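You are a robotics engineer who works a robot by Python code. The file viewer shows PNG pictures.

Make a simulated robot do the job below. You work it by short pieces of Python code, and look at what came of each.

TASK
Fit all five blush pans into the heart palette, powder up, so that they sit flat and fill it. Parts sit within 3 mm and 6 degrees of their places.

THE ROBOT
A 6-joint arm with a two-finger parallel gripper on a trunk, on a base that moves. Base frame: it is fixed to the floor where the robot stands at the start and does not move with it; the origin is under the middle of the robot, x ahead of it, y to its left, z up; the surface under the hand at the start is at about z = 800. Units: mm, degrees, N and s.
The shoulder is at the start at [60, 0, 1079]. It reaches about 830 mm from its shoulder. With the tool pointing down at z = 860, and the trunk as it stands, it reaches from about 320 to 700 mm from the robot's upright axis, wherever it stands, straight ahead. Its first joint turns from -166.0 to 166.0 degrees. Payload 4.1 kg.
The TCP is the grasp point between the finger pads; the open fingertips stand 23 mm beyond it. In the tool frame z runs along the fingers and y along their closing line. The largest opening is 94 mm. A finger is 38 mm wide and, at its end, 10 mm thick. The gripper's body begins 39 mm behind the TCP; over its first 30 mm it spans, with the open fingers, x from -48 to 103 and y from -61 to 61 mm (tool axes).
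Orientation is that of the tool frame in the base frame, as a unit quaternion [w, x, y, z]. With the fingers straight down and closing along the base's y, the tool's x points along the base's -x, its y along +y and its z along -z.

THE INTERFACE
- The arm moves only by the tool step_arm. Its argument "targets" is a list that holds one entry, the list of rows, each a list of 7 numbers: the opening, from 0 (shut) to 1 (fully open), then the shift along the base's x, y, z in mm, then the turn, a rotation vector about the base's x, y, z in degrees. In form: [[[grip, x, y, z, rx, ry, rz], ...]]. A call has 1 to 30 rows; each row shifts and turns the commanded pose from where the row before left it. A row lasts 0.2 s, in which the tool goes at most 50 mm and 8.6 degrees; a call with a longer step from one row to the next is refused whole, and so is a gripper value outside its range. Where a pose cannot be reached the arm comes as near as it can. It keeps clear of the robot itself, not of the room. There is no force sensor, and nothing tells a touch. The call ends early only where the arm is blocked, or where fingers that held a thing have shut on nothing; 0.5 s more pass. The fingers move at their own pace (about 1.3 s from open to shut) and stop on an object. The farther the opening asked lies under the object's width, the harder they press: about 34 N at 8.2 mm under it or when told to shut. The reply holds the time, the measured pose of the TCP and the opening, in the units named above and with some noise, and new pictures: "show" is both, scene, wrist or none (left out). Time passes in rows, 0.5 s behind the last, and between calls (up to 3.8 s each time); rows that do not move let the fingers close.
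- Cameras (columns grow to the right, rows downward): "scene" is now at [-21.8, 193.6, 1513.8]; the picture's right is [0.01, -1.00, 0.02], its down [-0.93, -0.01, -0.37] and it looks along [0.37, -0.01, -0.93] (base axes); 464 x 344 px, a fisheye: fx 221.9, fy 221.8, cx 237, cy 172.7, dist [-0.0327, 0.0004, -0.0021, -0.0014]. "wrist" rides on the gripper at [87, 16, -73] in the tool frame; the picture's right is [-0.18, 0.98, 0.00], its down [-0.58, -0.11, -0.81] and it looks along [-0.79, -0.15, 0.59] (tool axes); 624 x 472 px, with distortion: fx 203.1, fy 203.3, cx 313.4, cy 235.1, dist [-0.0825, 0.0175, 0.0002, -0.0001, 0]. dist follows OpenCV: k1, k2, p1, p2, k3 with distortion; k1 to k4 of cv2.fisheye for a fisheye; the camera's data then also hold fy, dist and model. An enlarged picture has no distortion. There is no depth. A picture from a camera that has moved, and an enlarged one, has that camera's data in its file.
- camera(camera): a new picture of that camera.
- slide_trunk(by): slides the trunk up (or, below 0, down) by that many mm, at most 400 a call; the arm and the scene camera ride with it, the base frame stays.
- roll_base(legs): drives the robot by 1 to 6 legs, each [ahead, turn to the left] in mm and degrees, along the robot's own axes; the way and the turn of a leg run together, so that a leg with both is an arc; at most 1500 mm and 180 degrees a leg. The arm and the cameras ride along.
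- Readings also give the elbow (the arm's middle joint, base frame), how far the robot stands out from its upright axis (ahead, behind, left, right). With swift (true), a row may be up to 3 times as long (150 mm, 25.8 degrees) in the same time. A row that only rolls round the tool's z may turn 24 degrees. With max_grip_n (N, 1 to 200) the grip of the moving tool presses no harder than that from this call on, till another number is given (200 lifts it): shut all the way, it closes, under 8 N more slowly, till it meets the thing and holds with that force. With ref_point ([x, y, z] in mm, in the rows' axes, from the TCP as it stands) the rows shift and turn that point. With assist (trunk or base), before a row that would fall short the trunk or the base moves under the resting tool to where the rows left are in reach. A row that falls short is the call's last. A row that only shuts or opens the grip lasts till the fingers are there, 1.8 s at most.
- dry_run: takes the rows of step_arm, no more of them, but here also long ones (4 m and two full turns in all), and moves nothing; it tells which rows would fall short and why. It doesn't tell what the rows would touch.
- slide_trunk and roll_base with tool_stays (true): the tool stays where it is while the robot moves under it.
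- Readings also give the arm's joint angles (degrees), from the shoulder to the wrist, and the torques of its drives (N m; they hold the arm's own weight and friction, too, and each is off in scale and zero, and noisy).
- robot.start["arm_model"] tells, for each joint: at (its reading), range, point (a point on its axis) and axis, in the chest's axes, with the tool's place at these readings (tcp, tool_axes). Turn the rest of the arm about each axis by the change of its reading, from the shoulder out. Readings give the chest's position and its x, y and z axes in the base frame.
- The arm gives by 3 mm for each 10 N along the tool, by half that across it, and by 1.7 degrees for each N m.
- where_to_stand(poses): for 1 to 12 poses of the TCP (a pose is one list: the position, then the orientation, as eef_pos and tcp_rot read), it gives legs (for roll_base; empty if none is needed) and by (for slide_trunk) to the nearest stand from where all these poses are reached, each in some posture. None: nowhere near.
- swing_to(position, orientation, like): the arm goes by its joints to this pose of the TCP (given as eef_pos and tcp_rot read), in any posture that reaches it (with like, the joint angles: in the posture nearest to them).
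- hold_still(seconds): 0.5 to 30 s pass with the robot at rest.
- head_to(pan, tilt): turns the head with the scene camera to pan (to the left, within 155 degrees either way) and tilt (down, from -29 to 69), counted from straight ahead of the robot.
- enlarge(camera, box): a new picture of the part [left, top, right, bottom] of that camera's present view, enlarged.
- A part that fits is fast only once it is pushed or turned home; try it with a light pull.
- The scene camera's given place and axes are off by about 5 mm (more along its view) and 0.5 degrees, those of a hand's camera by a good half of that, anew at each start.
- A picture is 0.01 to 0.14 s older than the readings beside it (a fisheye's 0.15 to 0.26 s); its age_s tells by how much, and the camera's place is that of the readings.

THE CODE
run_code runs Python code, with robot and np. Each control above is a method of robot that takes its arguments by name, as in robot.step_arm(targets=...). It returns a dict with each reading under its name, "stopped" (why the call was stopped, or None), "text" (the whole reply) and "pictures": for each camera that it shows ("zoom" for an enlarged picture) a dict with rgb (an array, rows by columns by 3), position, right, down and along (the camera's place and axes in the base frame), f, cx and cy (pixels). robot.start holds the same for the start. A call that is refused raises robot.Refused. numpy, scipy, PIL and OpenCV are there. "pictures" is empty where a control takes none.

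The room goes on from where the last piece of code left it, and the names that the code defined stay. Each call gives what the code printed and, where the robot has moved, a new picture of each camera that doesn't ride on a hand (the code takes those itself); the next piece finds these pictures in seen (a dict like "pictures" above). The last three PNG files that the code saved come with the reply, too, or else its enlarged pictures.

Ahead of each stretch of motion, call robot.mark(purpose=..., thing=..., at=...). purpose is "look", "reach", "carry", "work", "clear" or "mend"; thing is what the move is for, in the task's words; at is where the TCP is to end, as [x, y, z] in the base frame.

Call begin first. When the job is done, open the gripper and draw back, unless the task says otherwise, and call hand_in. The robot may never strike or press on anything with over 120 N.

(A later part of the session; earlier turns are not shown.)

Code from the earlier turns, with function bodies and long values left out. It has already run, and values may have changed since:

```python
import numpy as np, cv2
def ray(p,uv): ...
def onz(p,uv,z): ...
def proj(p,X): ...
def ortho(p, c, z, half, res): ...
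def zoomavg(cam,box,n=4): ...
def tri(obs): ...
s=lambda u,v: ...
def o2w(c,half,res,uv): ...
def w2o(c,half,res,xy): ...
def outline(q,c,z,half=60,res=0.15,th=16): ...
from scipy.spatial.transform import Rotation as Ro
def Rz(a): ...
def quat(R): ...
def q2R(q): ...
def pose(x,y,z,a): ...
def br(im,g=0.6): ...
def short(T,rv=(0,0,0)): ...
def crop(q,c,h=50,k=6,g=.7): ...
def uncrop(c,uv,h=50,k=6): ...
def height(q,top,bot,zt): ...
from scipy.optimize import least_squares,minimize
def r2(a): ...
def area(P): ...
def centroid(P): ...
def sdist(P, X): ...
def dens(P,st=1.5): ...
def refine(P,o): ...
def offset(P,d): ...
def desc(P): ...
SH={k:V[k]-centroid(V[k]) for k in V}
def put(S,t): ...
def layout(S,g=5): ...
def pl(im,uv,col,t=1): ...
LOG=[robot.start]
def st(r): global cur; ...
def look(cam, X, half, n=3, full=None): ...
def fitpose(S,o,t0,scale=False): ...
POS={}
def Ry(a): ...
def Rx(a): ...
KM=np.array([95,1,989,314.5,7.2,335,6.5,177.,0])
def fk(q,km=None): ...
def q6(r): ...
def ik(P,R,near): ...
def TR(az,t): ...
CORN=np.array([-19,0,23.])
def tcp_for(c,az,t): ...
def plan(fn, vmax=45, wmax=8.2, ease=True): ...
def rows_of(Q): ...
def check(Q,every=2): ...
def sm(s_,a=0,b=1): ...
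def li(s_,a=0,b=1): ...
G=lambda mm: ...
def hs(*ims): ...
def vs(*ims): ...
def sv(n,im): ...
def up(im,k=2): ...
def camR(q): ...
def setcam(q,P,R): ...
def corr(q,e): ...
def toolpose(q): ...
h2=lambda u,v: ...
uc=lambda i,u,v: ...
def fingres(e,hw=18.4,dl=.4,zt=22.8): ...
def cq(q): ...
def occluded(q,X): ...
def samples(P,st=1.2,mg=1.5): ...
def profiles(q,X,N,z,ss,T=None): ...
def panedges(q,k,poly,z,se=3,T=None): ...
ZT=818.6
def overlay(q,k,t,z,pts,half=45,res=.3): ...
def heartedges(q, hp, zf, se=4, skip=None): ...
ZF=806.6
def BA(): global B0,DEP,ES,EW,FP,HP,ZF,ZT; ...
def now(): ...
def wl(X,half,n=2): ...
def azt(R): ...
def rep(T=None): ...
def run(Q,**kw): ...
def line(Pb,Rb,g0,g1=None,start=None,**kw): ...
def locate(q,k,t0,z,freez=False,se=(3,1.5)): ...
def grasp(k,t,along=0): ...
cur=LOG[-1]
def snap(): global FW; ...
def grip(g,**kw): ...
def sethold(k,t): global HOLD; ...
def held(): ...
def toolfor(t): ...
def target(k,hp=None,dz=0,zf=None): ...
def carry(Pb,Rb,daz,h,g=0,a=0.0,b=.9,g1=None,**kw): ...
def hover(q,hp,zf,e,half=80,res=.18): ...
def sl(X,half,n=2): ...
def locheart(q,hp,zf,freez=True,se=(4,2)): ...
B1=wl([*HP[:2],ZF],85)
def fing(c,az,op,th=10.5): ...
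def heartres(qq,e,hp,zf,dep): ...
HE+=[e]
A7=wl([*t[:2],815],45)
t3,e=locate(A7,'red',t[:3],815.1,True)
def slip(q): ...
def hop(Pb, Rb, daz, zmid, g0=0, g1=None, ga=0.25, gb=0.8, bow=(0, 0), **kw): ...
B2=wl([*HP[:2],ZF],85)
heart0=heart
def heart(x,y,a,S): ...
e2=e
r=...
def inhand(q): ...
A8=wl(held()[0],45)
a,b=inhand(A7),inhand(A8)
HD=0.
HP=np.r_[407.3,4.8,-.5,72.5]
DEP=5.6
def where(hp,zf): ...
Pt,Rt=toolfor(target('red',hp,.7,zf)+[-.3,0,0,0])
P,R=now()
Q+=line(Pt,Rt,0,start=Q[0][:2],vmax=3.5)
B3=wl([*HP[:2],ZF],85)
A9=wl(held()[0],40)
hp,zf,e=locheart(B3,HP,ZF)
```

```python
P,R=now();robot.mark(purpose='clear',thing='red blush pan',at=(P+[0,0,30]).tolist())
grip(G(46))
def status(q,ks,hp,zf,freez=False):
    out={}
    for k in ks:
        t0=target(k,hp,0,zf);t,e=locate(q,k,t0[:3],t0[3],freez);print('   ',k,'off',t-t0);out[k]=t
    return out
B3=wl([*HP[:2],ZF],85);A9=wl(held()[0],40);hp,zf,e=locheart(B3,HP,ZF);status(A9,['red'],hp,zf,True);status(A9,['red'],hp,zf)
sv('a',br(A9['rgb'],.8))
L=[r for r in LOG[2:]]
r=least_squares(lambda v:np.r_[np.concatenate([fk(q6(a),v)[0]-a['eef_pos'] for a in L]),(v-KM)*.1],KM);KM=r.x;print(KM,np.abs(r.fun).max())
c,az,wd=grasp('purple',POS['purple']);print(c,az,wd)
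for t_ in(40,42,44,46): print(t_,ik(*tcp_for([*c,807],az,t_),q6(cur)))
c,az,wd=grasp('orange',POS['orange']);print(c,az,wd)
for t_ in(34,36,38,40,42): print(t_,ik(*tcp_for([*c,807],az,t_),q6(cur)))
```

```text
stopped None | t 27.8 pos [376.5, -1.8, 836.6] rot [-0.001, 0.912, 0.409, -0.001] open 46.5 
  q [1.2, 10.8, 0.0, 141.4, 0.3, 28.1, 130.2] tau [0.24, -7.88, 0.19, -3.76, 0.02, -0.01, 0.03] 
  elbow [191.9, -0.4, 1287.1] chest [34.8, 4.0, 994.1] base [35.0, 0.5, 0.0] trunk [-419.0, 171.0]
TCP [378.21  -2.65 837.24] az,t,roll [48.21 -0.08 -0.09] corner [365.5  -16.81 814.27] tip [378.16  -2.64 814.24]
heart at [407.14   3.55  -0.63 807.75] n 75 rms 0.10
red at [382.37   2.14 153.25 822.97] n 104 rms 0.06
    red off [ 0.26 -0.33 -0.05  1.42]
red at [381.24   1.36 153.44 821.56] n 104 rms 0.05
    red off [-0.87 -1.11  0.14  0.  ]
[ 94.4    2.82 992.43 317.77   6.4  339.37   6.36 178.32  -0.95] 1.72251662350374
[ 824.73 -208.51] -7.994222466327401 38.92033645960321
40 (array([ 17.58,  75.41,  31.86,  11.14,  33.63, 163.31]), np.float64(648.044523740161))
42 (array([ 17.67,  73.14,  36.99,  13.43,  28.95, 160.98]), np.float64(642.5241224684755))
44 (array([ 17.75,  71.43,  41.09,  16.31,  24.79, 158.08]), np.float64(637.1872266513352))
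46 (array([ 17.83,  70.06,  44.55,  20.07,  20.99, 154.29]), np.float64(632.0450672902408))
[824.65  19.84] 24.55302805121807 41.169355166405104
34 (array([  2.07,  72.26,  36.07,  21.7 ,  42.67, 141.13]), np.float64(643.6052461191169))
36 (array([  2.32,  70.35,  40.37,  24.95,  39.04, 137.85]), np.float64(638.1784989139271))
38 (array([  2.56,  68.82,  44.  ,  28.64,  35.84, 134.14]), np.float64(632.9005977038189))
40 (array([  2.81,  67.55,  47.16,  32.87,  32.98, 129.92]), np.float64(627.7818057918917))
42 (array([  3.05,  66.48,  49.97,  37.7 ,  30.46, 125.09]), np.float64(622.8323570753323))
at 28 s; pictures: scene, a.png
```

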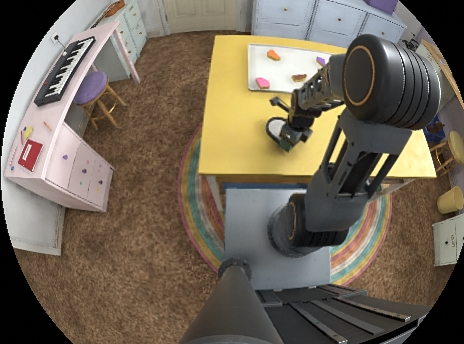

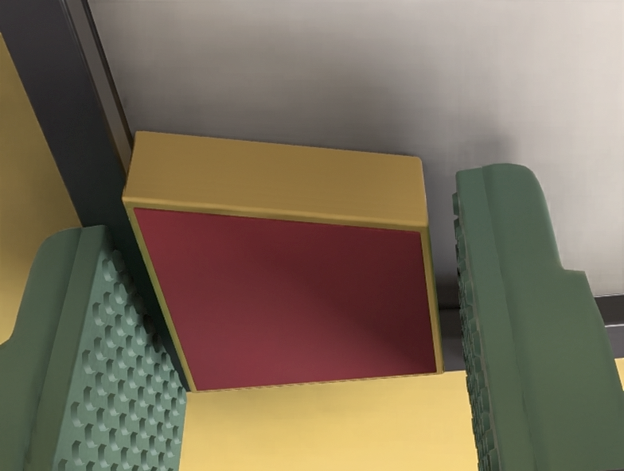

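```python
c,az,wd=grasp('purple',POS['purple']);Pb,Rb=tcp_for([*c,829],az,43)
P,R=now();Q=[(P+[0,0,12],R,G(46))]+hop(Pb,Rb,az-azt(R)[0],890,G(46),G(56))[1:];check(Q)
assert 'every row' in robot.dry_run(targets=[rows_of(Q)])['text']
robot.mark(purpose='reach',thing='purple blush pan',at=(Pb-[0,0,22]).tolist());run(Q)
A10=wl([*POS['purple'][:2],ZT],45);t,e=locate(A10,'purple',POS['purple'],ZT,True);t2,e=locate(A10,'purple',POS['purple'],ZT)
Zh=sl([410,5,812],75,3);hps,zfs,eh=locheart(Zh,HP,ZF,False);status(Zh,['red'],hps,zfs)
sv('a',hs(A10['rgb'],overlay(A10,'purple',t,t[3],e,40,.15),up(Zh['rgb'],1.5)))
```

```text
0 [378.  -3. 849.] [  1.   9. 141.   0.  31. 131.] 287
2 [437. -30. 890.] [  8.   9. 130.   7.  37. 126.] 342
4 [513. -65. 890.] [ 13.  19. 117.  16.  36. 124.] 402
6 [ 589. -100.  890.] [ 16.  28. 104.  23.  34. 125.] 461
8 [ 666. -136.  890.] [ 18.  38.  89.  26.  31. 131.] 518
10 [ 742. -171.  890.] [ 18.  49.  70.  24.  29. 142.] 576
12 [ 817. -205.  880.] [ 18.  66.  43.  14.  30. 159.] 634
13 [ 823. -208.  859.] [ 18.  70.  40.  14.  29. 161.] 639
every row is in reach
stopped None | t 31.7 pos [822.5, -207.1, 859.0] rot [0.028, 0.929, -0.062, 0.365] open 56.6 
  q [17.5, 70.2, 0.0, 39.3, 13.3, 28.6, 160.9] tau [-0.02, -22.34, -0.02, -7.75, 0.2, -0.77, 0.01] 
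  elbow [390.0, -92.7, 1062.3] chest [36.9, 1.3, 995.2] base [35.1, 0.5, 0.0] trunk [-419.0, 171.0]
TCP [ 822.06 -205.47  857.26] az,t,roll [-7.79 42.9   0.35] corner [ 823.76 -205.88  827.48] tip [ 837.56 -207.69  840.42]
err [-0.9   2.8  -1.52] [-0.33  0.14  0.21]
purple at [ 819.58 -207.78   -0.23  817.63] n 119 rms 0.06
purple at [ 819.61 -207.84   -0.23  818.06] n 119 rms 0.06
heart at [407.42   4.56  -0.55 807.24] n 114 rms 0.33
red at [382.77   2.42 153.33 821.04] n 104 rms 0.04
    red off [ 0.37 -1.03 -0.05 -0.  ]
at 32 s; pictures: scene, a.png
```

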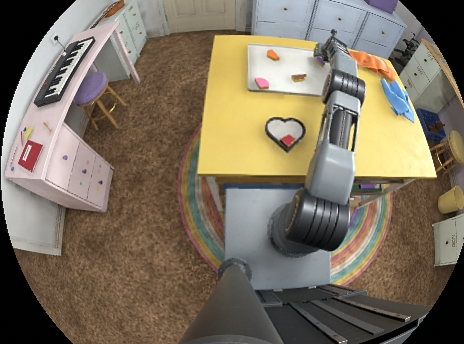

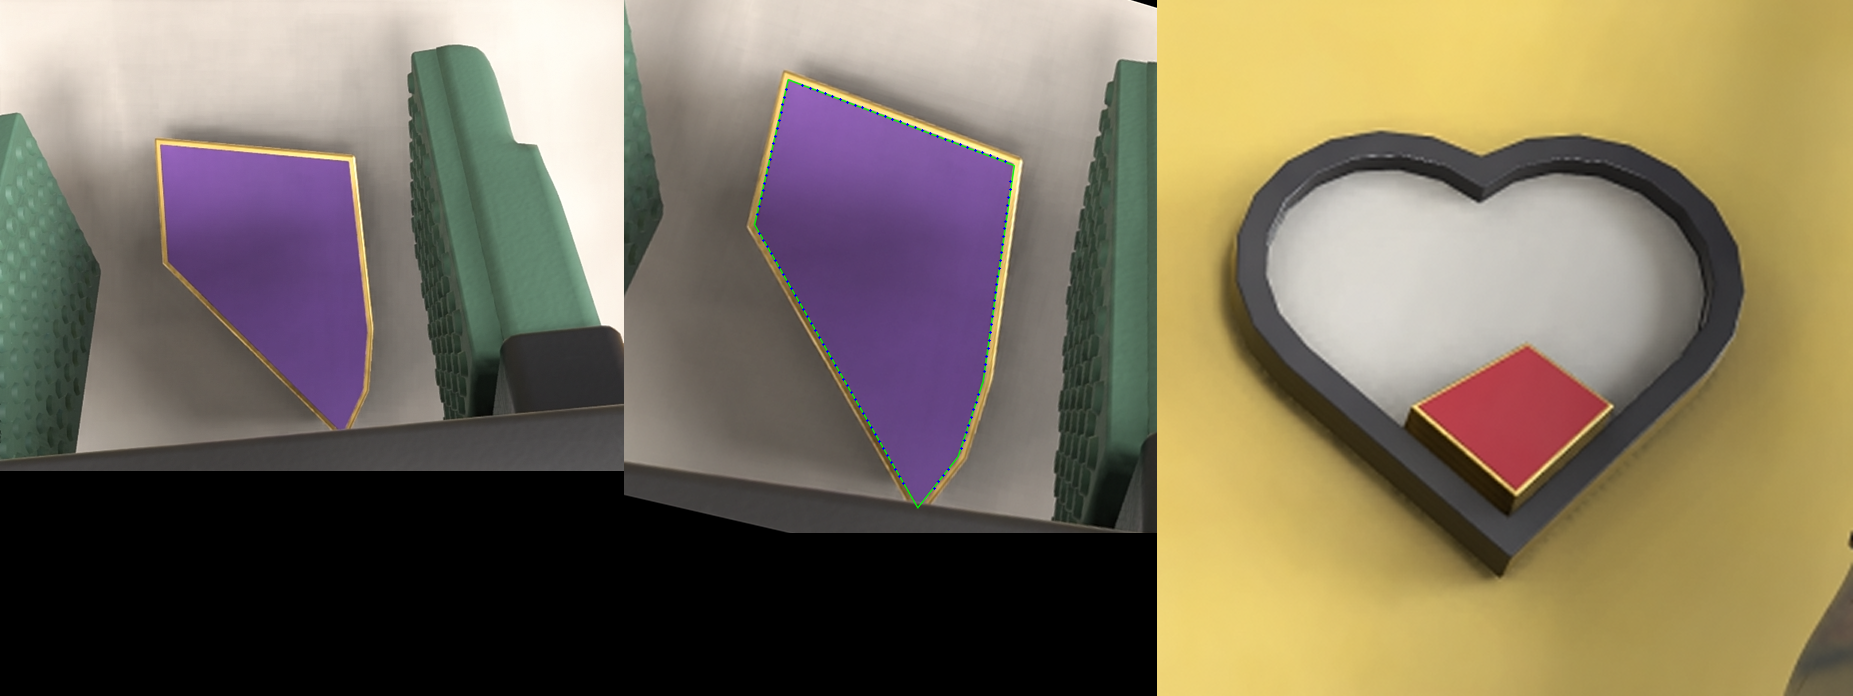

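```python
c,az,wd=grasp('purple',t,1);Pb,Rb=tcp_for([*c,t[3]+.3-11],az,43)
run(line(Pb,Rb,G(56),G(50),vmax=9))
A11=wl([*t[:2],ZT],45);t,e=locate(A11,'purple',t[:3],ZT,True);print(grasp('purple',t,1))
P,R=now();cc=P+R@CORN;dep=t[3]+.3-cc[2];print('depth',dep)
if 10<dep<12.7 and np.linalg.norm(cc[:2]-grasp('purple',t,1)[0])<2.5:
    grip(0,max_grip_n=200)
    A12=wl([*t[:2],ZT],45);t3,e=locate(A12,'purple',t[:3],ZT,True);sethold('purple',t3)
    sv('a',hs(up(A12['rgb'],1.5),overlay(A12,'purple',t3,t3[3],e,40,.15)))
```

```text
stopped None | t 33.2 pos [823.6, -207.8, 837.3] rot [0.026, 0.928, -0.066, 0.365] open 50.3 
  q [17.5, 72.4, 0.0, 38.8, 14.1, 27.1, 160.5] tau [-0.01, -21.93, -0.35, -8.22, 0.15, -0.6, 0.08] 
  elbow [393.2, -92.7, 1049.6] chest [37.0, 1.3, 995.2] base [35.1, 0.5, 0.0] trunk [-419.0, 171.0]
TCP [ 822.88 -208.51  837.73] az,t,roll [-8.12 42.97  0.04] corner [ 824.63 -208.78  807.95] tip [ 838.4  -210.73  820.9 ]
err [ 0.7  -2.81  1.02] [-0.03  0.03  0.1 ]
purple at [ 820.53 -210.34   -0.13  818.15] n 108 rms 0.06
(array([ 824.9 , -208.49]), np.float64(-8.12370515701445), np.float64(38.92033645960327))
depth 10.497852128149702
stopped None | t 34.4 pos [823.3, -207.7, 837.6] rot [0.025, 0.928, -0.066, 0.365] open 38.3 
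  q [17.5, 72.2, 0.0, 39.0, 14.5, 27.0, 160.1] tau [1.45, -20.91, 0.0, -6.8, 0.14, -0.49, 0.05] 
  elbow [392.0, -94.2, 1050.1] chest [36.9, 1.3, 995.2] base [35.1, 0.5, 0.0] trunk [-419.0, 171.0]
TCP [ 822.63 -208.35  838.14] az,t,roll [-8.06 43.04 -0.06] corner [ 824.43 -208.57  808.36] tip [ 838.17 -210.53  821.33]
purple at [ 820.42 -210.31   -0.34  818.67] n 80 rms 0.05
at 34 s; pictures: scene, a.png
```

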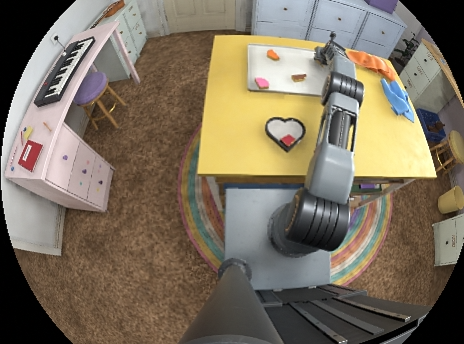

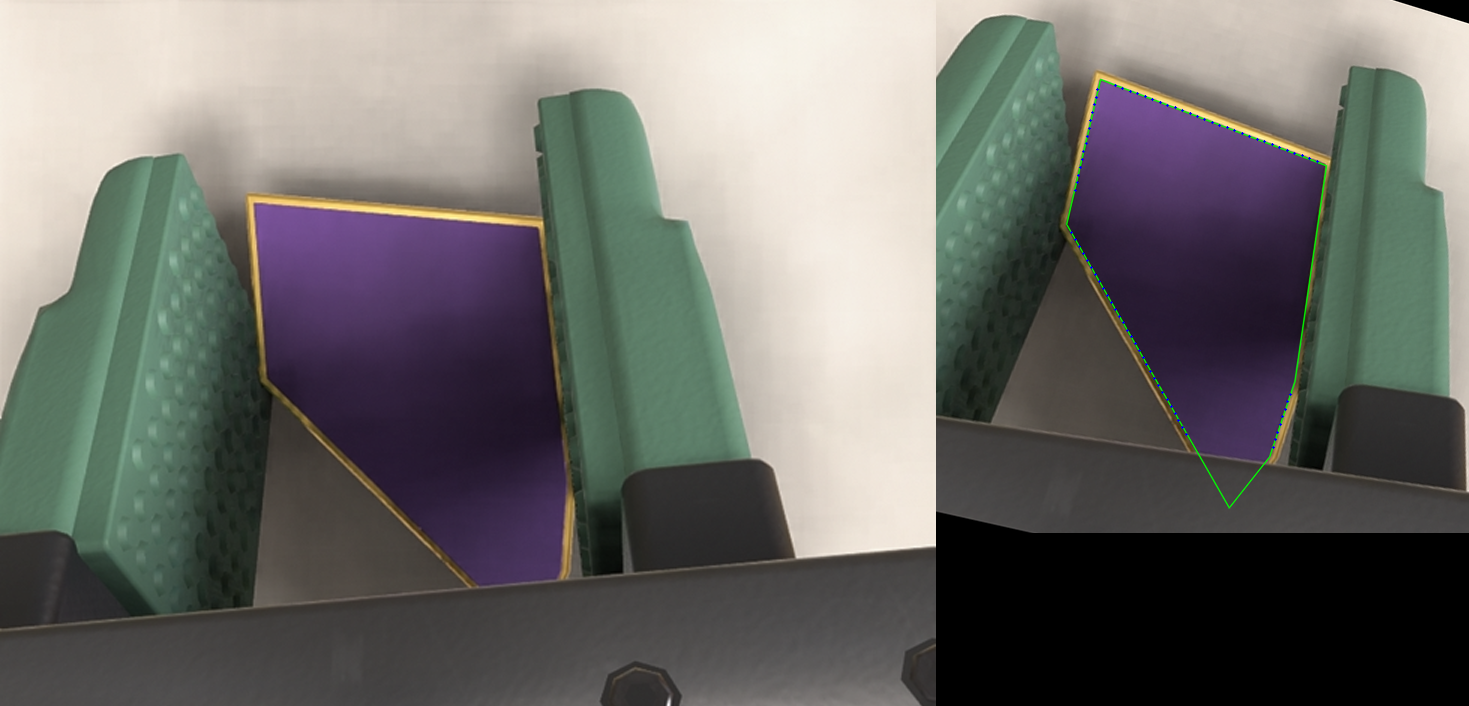

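```python
Pt,Rt=toolfor(target('purple',dz=19));print(Pt,azt(Rt))
robot.mark(purpose='carry',thing='purple blush pan',at=(Pt-[0,0,16]).tolist())
P,R=now();run(line(P+[-5,1,24],R,0,vmax=13))
A13=wl(held()[0],45);slip(A13);a,b=inhand(A12),inhand(A13);sv('a',hs(a,b,np.clip(128+2*(a.astype(int)-b),0,255).astype(np.uint8))[::2,::2])
Pa,Ra=now();daz=(azt(Rt)[0]-azt(Ra)[0])%360;rv=Ro.from_matrix((Rz(daz)@Ra).T@Rt).as_rotvec()
def fn(s_):
    u=.5*sm(s_)+.5*(1-(1-s_)**2);P=Pa+(Pt-Pa)*u;P[:2]+=np.array([-12,-22])*4*u*(1-u);P[2]+=5*4*s_*(1-s_)
    return P,Rz(daz*s_)@Ra@Ro.from_rotvec(rv*s_).as_matrix(),0
Q=plan(fn);check(Q)
```

```text
[409.85  29.32 859.51] (np.float64(-135.60831906338976), np.float64(43.04475684718203), np.float64(-0.06283850175653653))
stopped None | t 35.3 pos [818.6, -206.4, 859.4] rot [0.024, 0.928, -0.066, 0.365] open 38.3 
  q [17.6, 68.2, 0.0, 42.7, 14.5, 27.4, 160.2] tau [-0.5, -22.58, -0.27, -8.5, 0.12, -0.66, 0.06] 
  elbow [383.3, -89.6, 1071.4] chest [37.1, 1.2, 995.1] base [35.1, 0.5, 0.0] trunk [-419.0, 171.0]
TCP [ 817.48 -206.65  859.05] az,t,roll [-8.08 42.88 -0.3 ] corner [ 819.22 -206.74  829.26] tip [ 832.99 -208.76  842.19]
err [-0.14  0.7  -3.09] [ 0.25  0.13 -0.02]
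slip check: n 80 rms 0.05 max 0.15
0 [ 809. -204.  859.] [ 19.  66.  48.  24.  27. 148.] 627
2 [ 775. -192.  861.] [ 21.  60.  59.  46.  32. 113.] 605
4 [ 738. -178.  862.] [24. 56. 66. 53. 42. 92.] 589
6 [ 700. -161.  863.] [26. 54. 70. 53. 53. 78.] 577
8 [ 662. -143.  863.] [26. 52. 73. 50. 63. 66.] 567
10 [ 624. -123.  864.] [26. 50. 77. 45. 71. 56.] 558
12 [ 587. -102.  864.] [24. 48. 80. 39. 78. 46.] 547
14 [551. -80. 864.] [22. 46. 84. 32. 82. 36.] 534
16 [519. -58. 864.] [18. 44. 88. 25. 85. 27.] 520
18 [489. -36. 864.] [13. 42. 93. 18. 86. 19.] 503
20 [464. -16. 864.] [ 8. 39. 97. 11. 85. 11.] 487
22 [443.   1. 863.] [  2.  37. 102.   4.  84.   4.] 470
24 [426.  15. 862.] [ -4.  35. 105.  -3.  82.  -3.] 454
26 [415.  25. 861.] [ -9.  33. 109. -10.  80.  -9.] 439
28 [410.  29. 860.] [-14.  32. 113. -18.  76. -15.] 423
29 [410.  29. 860.] [-16.  31. 114. -20.  75. -17.] 419
every row is in reach
at 35 s; pictures: scene, a.png
```

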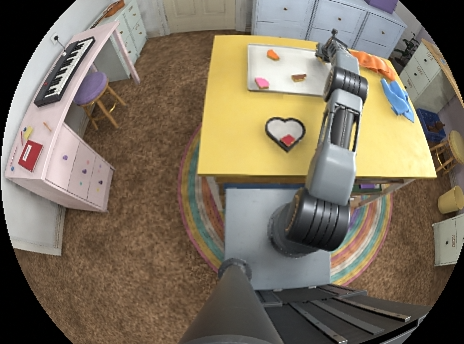

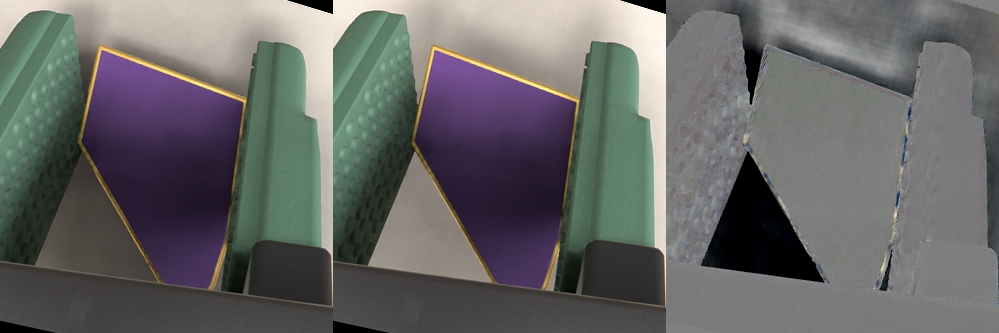

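```python
r=run(Q)
A14=wl(held()[0],45);slip(A14);a,b=inhand(A12),inhand(A14);sv('b',hs(a,b,np.clip(128+2*(a.astype(int)-b),0,255).astype(np.uint8))[::2,::2])
B4=wl([400,5,ZF],70);hp,zf,e=locheart(B4,HP,ZF);locheart(B4,HP,ZF,False);where(hp,zf);status(B4,['red'],hp,zf,True)
sv('a',hs(br(up(B4['rgb'],1.6),.8),hover(B4,hp,zf,e)))
```

```text
stopped None | t 41.8 pos [407.5, 30.3, 862.9] rot [-0.34, -0.35, 0.862, -0.137] open 38.3 
  q [-15.4, 30.8, 0.0, 113.7, -19.6, 75.7, -17.1] tau [-0.11, -13.25, -0.05, -4.2, -0.29, 0.95, 0.07] 
  elbow [278.7, 53.2, 1237.7] chest [35.5, 3.8, 994.4] base [35.0, 0.5, 0.0] trunk [-419.0, 171.0]
TCP [410.13  30.25 861.33] az,t,roll [-135.91   43.05   -0.01] corner [408.83  28.98 831.55] tip [398.85  19.32 844.52]
err [0.28 0.93 1.81] [ 0.03  0.04 -0.3 ]
slip check: n 82 rms 0.12 max 0.35
heart at [407.26   4.23  -0.46 807.66] n 45 rms 0.02
heart at [407.35   3.94  -0.34 807.24] n 45 rms 0.02
purple off place: dx,dy,dz [ 0.34  1.52 20.4 ] dyaw -0.34 tilt [ 0.04 -0.04] finger over rim 18.29
red at [382.09   1.91 153.36 820.13] n 104 rms 0.05
    red off [-0.15 -1.16 -0.1  -1.32]
at 42 s; pictures: scene, b.png, a.png
```

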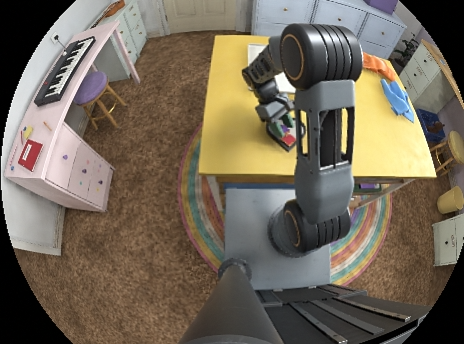

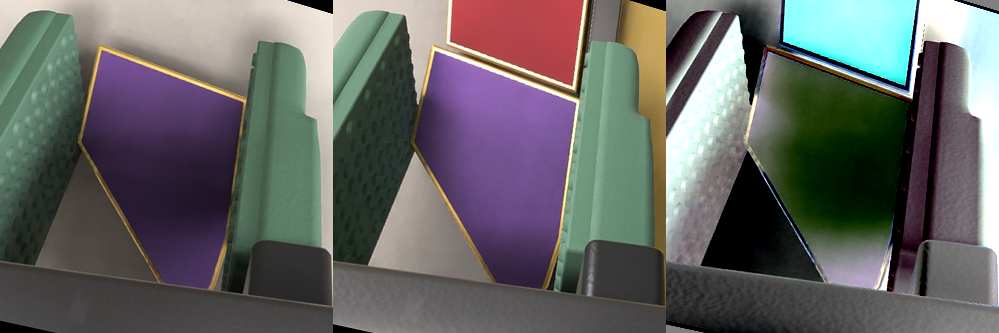

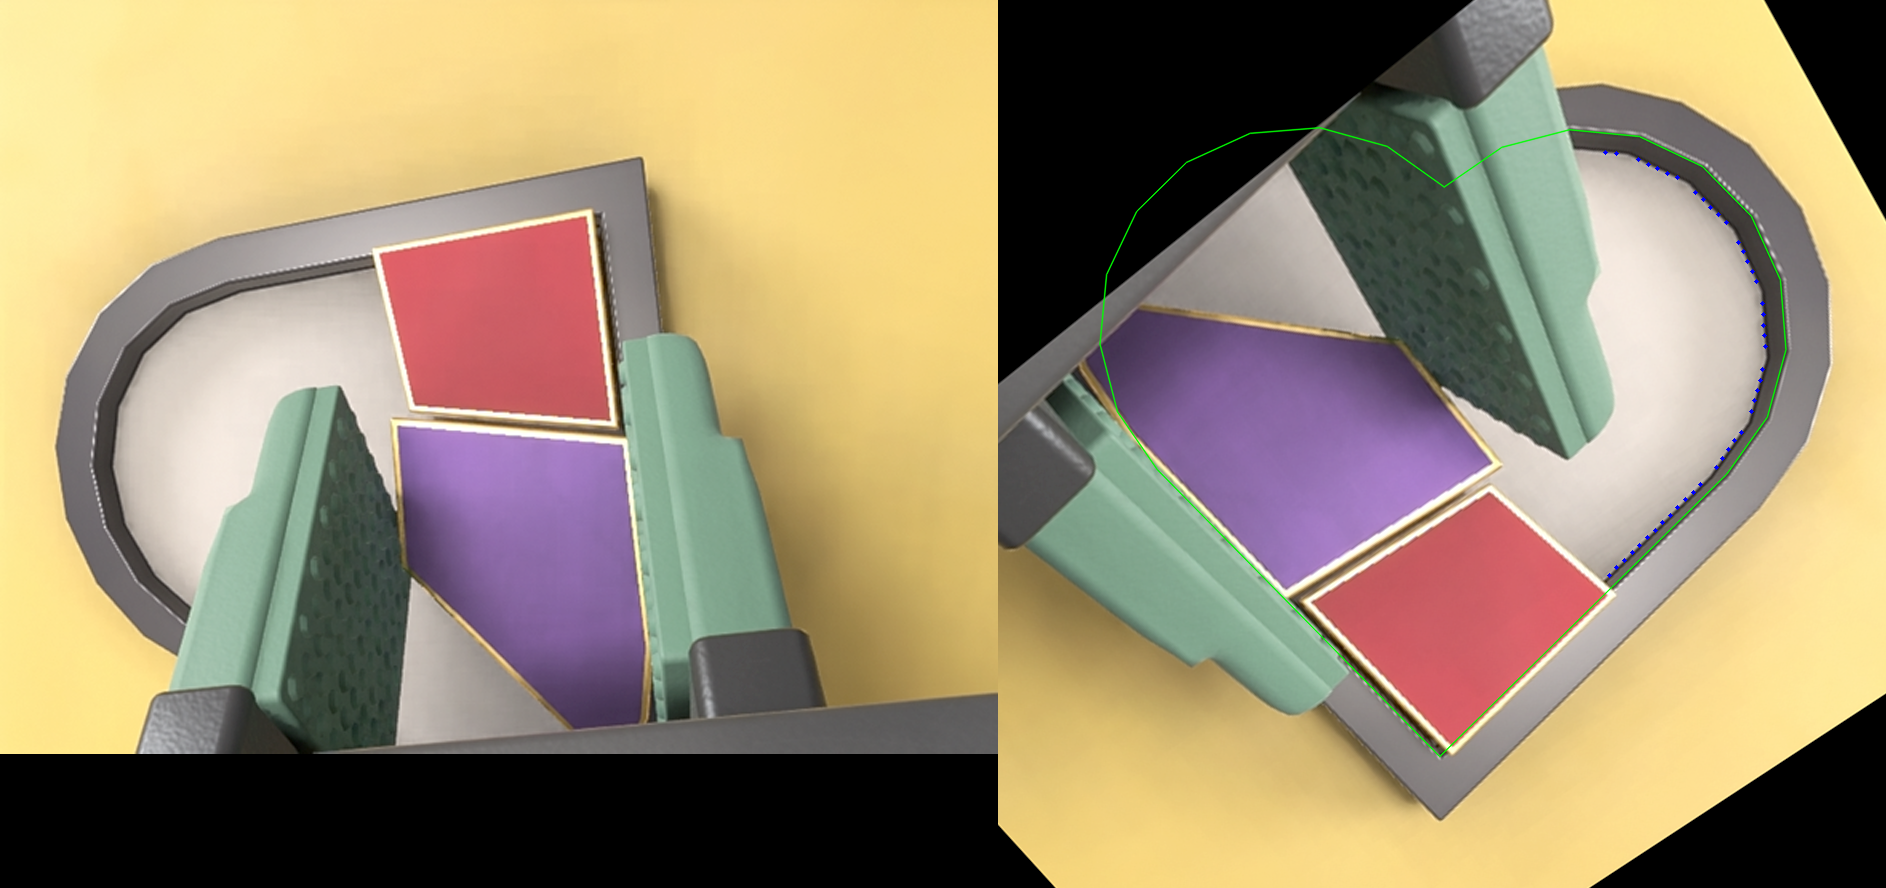

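```python
WT=8.2;PH=11.5
def outeredges(q,hp,zf,se=2.5):
    X,N=samples(offset(heart(*hp),WT),2.,2.);c=cq(q)['position'];z=zf+DEP
    sh=np.maximum(0,((c[:2]-X)*N).sum(1)*PH/(c[2]-z+PH));X=X+N*sh[:,None]
    ss=np.arange(-se-1,se+1,.05);pr,uv,W=profiles(q,X,N,z,ss);out=[];ws=[]
    for a,u,w_,s_ in zip(pr,uv,W,sh):
        if np.isnan(a).any() or s_>0: continue
        i_,o_=a[:15].mean(0),a[-15:].mean(0)
        if np.hypot(*i_[1:])>12 or o_[2]<22: continue
        ft=(a-i_)@(o_-i_)/((o_-i_)@(o_-i_));j=len(ft)-1-np.argmax(ft[::-1]<.5);out.append(u[j]);ws.append(w_[j])
    if not out: return np.zeros((0,2))
    return np.array(out)[~occluded(q,np.array(ws))]
def outres(qq,e,hp,zf,wt=None):
    return sdist(offset(heart(*hp),WT if wt is None else wt),onz(qq,e,zf+DEP)[:,:2])[0] if len(e) else np.zeros(0)
for q in (B1,B2,B3,B4):
    h_,z_,_=locheart(q,HP,ZF);d=outres(cq(q),outeredges(q,h_,z_),h_,z_);print(len(d),np.median(d),d.std())
def lh(q,freez=True):
    v=np.r_[HP[:3],ZF]
    for s_ in (3.5,1.8):
        h_=np.r_[v[:3],HP[3]];e=heartedges(q,h_,v[3],s_);eo=outeredges(q,h_,v[3],s_)
        f=lambda v:np.r_[heartres(cq(q),e,np.r_[v[:3],HP[3]],v[3],DEP) if len(e) else [],outres(cq(q),eo,np.r_[v[:3],HP[3]],v[3]),(v[3]-ZF)*(.15 if freez else 30)]
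        r=least_squares(f,v,loss='soft_l1',f_scale=.15);v=r.x
    print('heart at',v,'n',len(e),len(eo),'rms %.2f'%r.fun.std());return np.r_[v[:3],HP[3]],v[3],np.vstack([e,eo])
hp,zf,e=lh(B4);where(hp,zf)
```

```text
heart at [407.5    5.1   -0.49 806.94] n 105 rms 0.13
136 0.5499999999999718 0.21533449476728045
heart at [406.31   4.53  -0.68 807.49] n 77 rms 0.27
87 0.3999999999999446 0.2845483495731699
heart at [407.14   3.55  -0.63 807.75] n 75 rms 0.10
85 0.3999999999999534 0.280419853287251
heart at [407.26   4.23  -0.46 807.66] n 45 rms 0.02
94 0.35000000000000053 0.3279413854427369
heart at [406.5    5.5   -0.51 809.85] n 45 94 rms 0.22
purple off place: dx,dy,dz [ 1.08  0.24 18.2 ] dyaw -0.29 tilt [ 0.04 -0.04] finger over rim 16.09
at 42 s; pictures: none, as the robot has not moved
```

```python
WT=8.65
for q in (B1,B2,B3,B4):
    h_,z_,_=lh(q);eo=outeredges(q,h_,z_);d,i=sdist(offset(heart(*h_),WT),onz(cq(q),eo,z_+DEP)[:,:2]);print({int(j):round(float(np.median(d[i==j])),2) for j in set(i)})
hp,zf,e=lh(B4);where(hp,zf);status(B4,['red'],hp,zf)
```

```text
heart at [407.43   5.14  -0.48 806.93] n 105 136 rms 0.17
{0: 0.1, 1: -0.03, 9: -0.0, 10: 0.05, 11: 0.07, 12: 0.02, 13: -0.08, 14: -0.13, 15: -0.08, 16: -0.08, 17: -0.05, 18: -0.0, 19: 0.25}
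heart at [406.36   4.57  -0.65 807.35] n 78 85 rms 0.26
{0: -0.1, 1: -0.15, 2: -0.15, 3: -0.28, 4: -0.18, 5: -0.13, 6: 0.03, 7: 0.05, 8: 0.12, 10: 0.05, 11: 0.0, 17: -0.03, 18: -0.0, 19: 0.05}
heart at [407.2    3.61  -0.61 807.62] n 75 84 rms 0.19
{0: -0.1, 1: -0.13, 2: -0.22, 3: -0.2, 4: -0.2, 5: -0.15, 6: 0.03, 7: 0.03, 8: 0.1, 10: 0.05, 11: -0.15, 17: -0.03, 18: -0.0, 19: 0.05}
heart at [406.88   5.18  -0.67 808.77] n 45 93 rms 0.25
{0: 0.0, 1: -0.15, 2: -0.25, 3: -0.2, 4: -0.0, 5: -0.05, 6: -0.25, 7: -0.42, 19: 0.2}
heart at [406.88   5.18  -0.67 808.77] n 45 93 rms 0.25
purple off place: dx,dy,dz [ 0.62  0.57 19.28] dyaw -0.13 tilt [ 0.04 -0.04] finger over rim 17.17
red at [382.16   2.4  153.19 822.57] n 104 rms 0.06
    red off [ 0.31 -1.72 -0.07 -0.  ]
at 42 s; pictures: none, as the robot has not moved
```

```python
ZF=807.3
def gaps(k,t,hp,others):
    X=dens(offset(put(SH[k],t),.8),.7);d,i=sdist(heart(*hp),X)
    print('gaps',k,'wall %.2f(edge %d)'%(-d.max(),i[d.argmax()]),{m:round(float(sdist(offset(put(SH[m],o),.8),X)[0].min()),2) for m,o in others.items()})
def heldt(): X,M=held();return np.r_[X[:2],np.degrees(np.arctan2(M[1,0],M[0,0])),X[2]]
hp,zf,e=lh(B4,False);where(hp,zf);O=status(B4,['red'],hp,zf);gaps('purple',heldt(),hp,O)
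T=target('purple',hp,8,zf)+[-.3,.1,0,0];gaps('purple',T,hp,O)
Pt,Rt=toolfor(T);P,R=now()
Q=[(np.r_[Pt[:2],P[2]-4],Rt,0)];Q+=line(Pt,Rt,0,start=Q[0][:2],vmax=4);run(Q)
B5=wl([400,5,ZF],70);hp,zf,e=lh(B5);hp,zf,e=lh(B5,False);where(hp,zf);status(B5,['red'],hp,zf,True);O=status(B5,['red'],hp,zf);gaps('purple',heldt(),hp,O)
A15=wl(held()[0],45);slip(A15)
sv('a',hs(br(up(A15['rgb'],1.5),.8),up(sl([410,25,812],40)['rgb'])))
```

```text
heart at [407.27   4.2   -0.57 807.3 ] n 45 94 rms 0.21
purple off place: dx,dy,dz [ 0.27  1.55 20.75] dyaw -0.23 tilt [ 0.04 -0.04] finger over rim 18.64
red at [382.12   2.11 153.33 821.1 ] n 104 rms 0.05
    red off [-0.12 -0.99 -0.02 -0.  ]
gaps purple wall 0.14(edge 17) {'red': 2.32}
gaps purple wall 0.88(edge 19) {'red': 1.17}
stopped None | t 43.2 pos [409.4, 28.4, 850.1] rot [-0.341, -0.349, 0.862, -0.139] open 38.3 
  q [-15.2, 32.5, 0.0, 113.9, -20.0, 74.0, -16.3] tau [0.28, -13.36, -0.41, -3.94, -0.19, 0.82, 0.02] 
  elbow [289.7, 52.7, 1235.7] chest [35.6, 3.9, 994.4] base [35.0, 0.5, 0.0] trunk [-419.0, 171.0]
TCP [410.18  28.73 849.94] az,t,roll [-135.71   43.17   -0.17] corner [408.9   27.36 820.17] tip [398.96  17.71 833.17]
err [ 0.63 -0.09  1.37] [-0.17  0.01 -0.03]
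heart at [407.67   5.42  -0.45 809.73] n 47 94 rms 0.23
heart at [408.37   3.73  -0.25 807.3 ] n 47 94 rms 0.27
purple off place: dx,dy,dz [-0.61  0.42  9.36] dyaw -0.35 tilt [0.01 0.17] finger over rim 7.19
red at [382.54   2.06 153.33 821.61] n 104 rms 0.05
    red off [-0.8  -0.42 -0.34  0.51]
red at [382.53   1.95 153.36 821.1 ] n 104 rms 0.05
    red off [-0.81 -0.53 -0.31  0.  ]
gaps purple wall 0.32(edge 19) {'red': 1.35}
slip check: n 82 rms 0.12 max 0.25
at 43 s; pictures: scene, a.png
```

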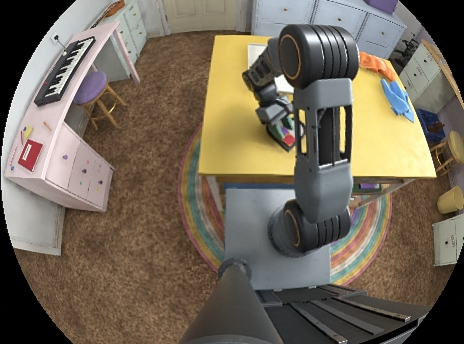

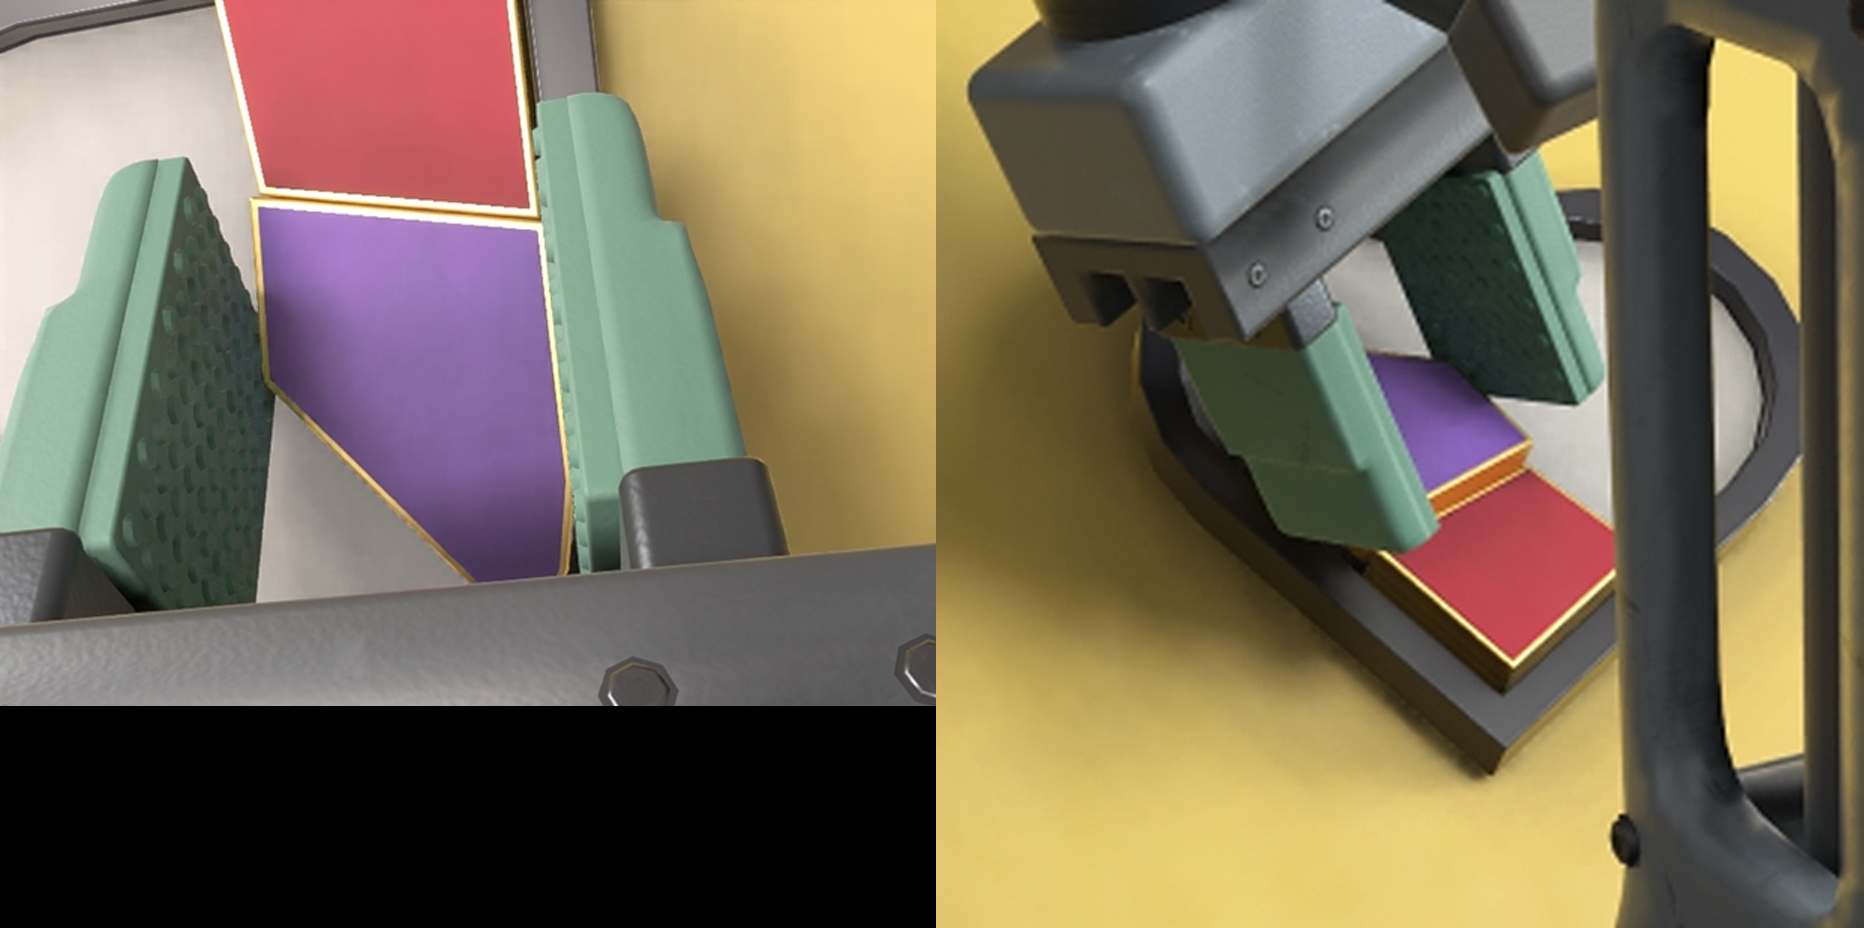

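```python
P,R=now();run([(P+[0,0,-2.2],R,0),(P+[0,0,-4.2],R,0),(P+[-.4,.2,-5.4],R,0)])
def survey(ks,c=(400,5),half=70):
    global hp,zf,O,BB
    BB=wl([*c,ZF],half);hp,zf,e=lh(BB);where(hp,zf);O=status(BB,ks,hp,zf,True);gaps(HOLD[0],heldt(),hp,O);print('held',heldt())
    q=wl(held()[0],45);slip(q);return q
A15=survey(['red'])
sv('a',hs(br(up(A15['rgb'],1.5),.8),br(up(sl([410,30,812],30)['rgb']),.7)))
```

```text
stopped None | t 44.0 pos [408.3, 29.2, 845.0] rot [-0.341, -0.35, 0.862, -0.14] open 38.3 
  q [-15.3, 33.3, 0.0, 113.7, -20.0, 73.4, -16.1] tau [0.45, -13.23, -0.07, -4.18, -0.19, 0.77, 0.03] 
  elbow [293.7, 54.8, 1230.4] chest [35.5, 3.9, 994.4] base [35.0, 0.5, 0.0] trunk [-419.0, 171.0]
TCP [409.86  29.79 844.13] az,t,roll [-135.83   43.1    -0.09] corner [408.58  28.47 814.36] tip [398.61  18.82 827.34]
err [ 0.08  0.86 -0.41] [ 0.1   0.01 -0.12]
heart at [406.97   5.8   -0.55 808.96] n 48 96 rms 0.25
purple off place: dx,dy,dz [ 0.33 -0.54  1.9 ] dyaw -0.18 tilt [0.02 0.06] finger over rim -0.24
red at [381.83   2.52 153.23 821.11] n 104 rms 0.05
    red off [-0.11 -2.16 -0.15 -1.65]
gaps purple wall 1.73(edge 19) {'red': 1.92}
held [ 409.66   32.71 -128.11  824.66]
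slip check: n 82 rms 0.12 max 0.25
at 44 s; pictures: scene, a.png
```

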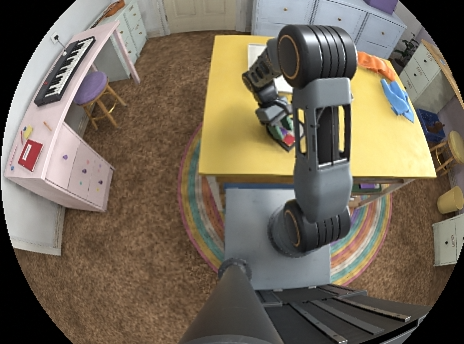

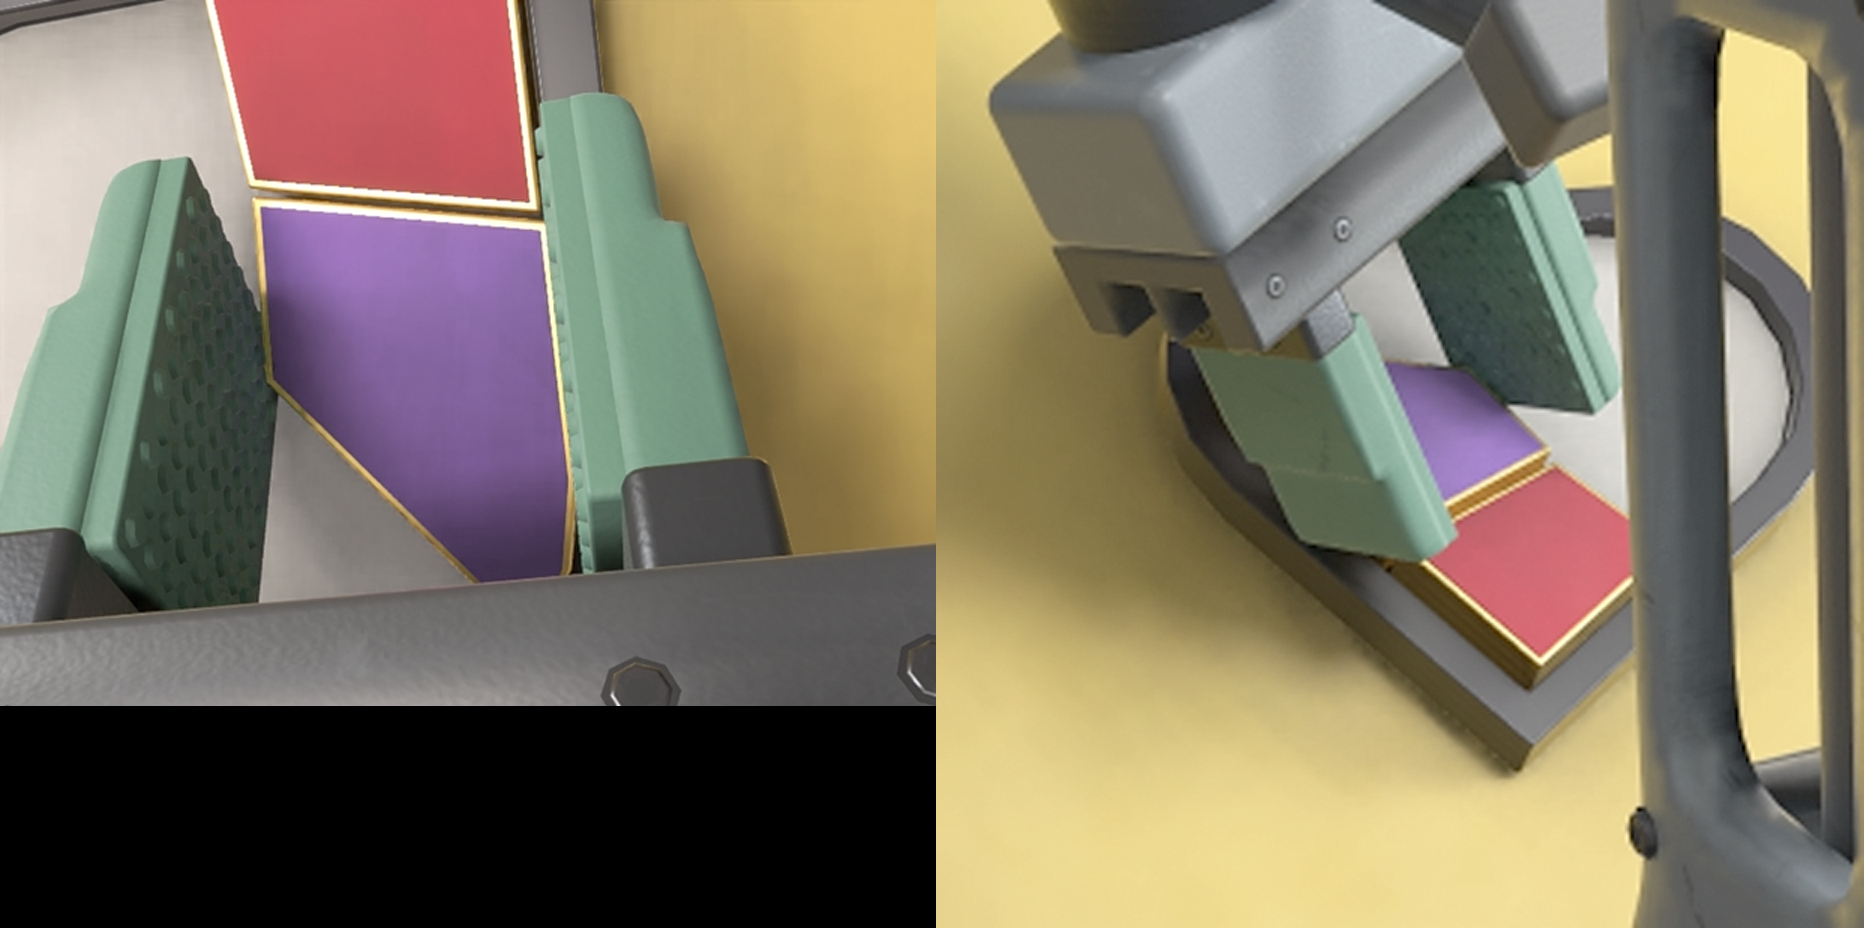

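```python
P,R=now();P1=P+[-1.1,-.3,-.2];run([(P1,R,0)])
robot.mark(purpose='clear',thing='purple blush pan',at=(P+[0,0,30]).tolist())
grip(G(46))
BB=wl([400,5,ZF],70);hp,zf,e=lh(BB,False);O=status(BB,['red','purple'],hp,zf,True);gaps('purple',O['purple'],hp,{'red':O['red']})
sv('a',hs(br(up(BB['rgb'],1.5),.8),br(up(sl([410,30,812],30)['rgb']),.7)))
c,az,wd=grasp('orange',POS['orange']);Pb,Rb=tcp_for([*c,830],az,37)
P,R=now();Pa=P+[0,0,14];Ra=R;daz=-((azt(Ra)[0]-az)%360);rv=Ro.from_matrix((Rz(daz)@Ra).T@Rb).as_rotvec()
def fn(s_):
    u=.6*sm(s_)+.4*s_**2;P=Pa+(Pb-Pa)*u;P[2]+=25*(1-abs(2*s_-1)**4)
    return P,Rz(daz*s_)@Ra@Ro.from_rotvec(rv*s_).as_matrix(),G(46+12*li(s_,.2,.7))
Q=[(Pa-[0,0,7],R,G(46)),(Pa,R,G(46))]+plan(fn);check(Q,3)
```

```text
stopped None | t 44.4 pos [409.1, 29.1, 845.1] rot [-0.34, -0.35, 0.862, -0.14] open 38.3 
  q [-15.3, 33.1, 0.0, 113.9, -20.0, 73.3, -16.0] tau [0.28, -13.54, -0.02, -3.66, -0.21, 0.83, 0.05] 
  elbow [287.8, 52.6, 1233.1] chest [35.4, 3.9, 994.4] base [35.0, 0.5, 0.0] trunk [-419.0, 171.0]
TCP [407.43  28.77 844.65] az,t,roll [-135.83   43.16   -0.2 ] corner [406.16  27.39 814.88] tip [396.19  17.76 827.87]
err [-1.33 -0.72  0.72] [-0.11 -0.03  0.  ]
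stopped None | t 45.9 pos [407.8, 28.1, 843.5] rot [-0.339, -0.353, 0.861, -0.141] open 46.5 
  q [-15.4, 33.1, 0.0, 114.2, -20.3, 73.0, -16.1] tau [0.62, -13.22, -0.07, -3.84, -0.24, 0.76, -0.03] 
  elbow [289.3, 55.2, 1231.2] chest [35.5, 3.9, 994.4] base [35.0, 0.5, 0.0] trunk [-419.0, 171.0]
TCP [407.85  27.37 843.15] az,t,roll [-135.38   43.22   -0.26] corner [406.59  25.93 813.38] tip [396.69  16.25 826.39]
heart at [406.84   2.95  -0.52 807.3 ] n 47 94 rms 0.25
red at [381.12   0.43 153.55 820.51] n 104 rms 0.04
    red off [-0.69 -1.4   0.14 -0.59]
purple at [ 408.47   30.22 -127.86  820.26] n 109 rms 0.10
    purple off [-0.72 -0.18  0.04 -0.84]
gaps purple wall 0.80(edge 19) {'red': 1.34}
0 [408.  27. 850.] [-15.  32. 114. -21.  74. -16.] 416
3 [411.  27. 867.] [-12.  31. 111. -14.  79. -12.] 430
6 [435.  27. 878.] [ -5.  34. 103.  -2.  84.  -2.] 462
9 [477.  26. 882.] [ 1. 39. 94.  9. 88. 11.] 498
12 [533.  25. 883.] [ 6. 44. 85. 21. 88. 26.] 533
15 [597.  24. 883.] [ 8. 48. 75. 32. 83. 44.] 561
18 [664.  23. 884.] [ 9. 52. 67. 40. 74. 62.] 584
21 [729.  22. 882.] [ 8. 56. 60. 43. 62. 82.] 602
24 [786.  21. 874.] [  5.  61.  52.  39.  48. 108.] 619
27 [826.  20. 860.] [  2.  67.  42.  26.  39. 138.] 635
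every row is in reach
at 46 s; pictures: scene, a.png
```

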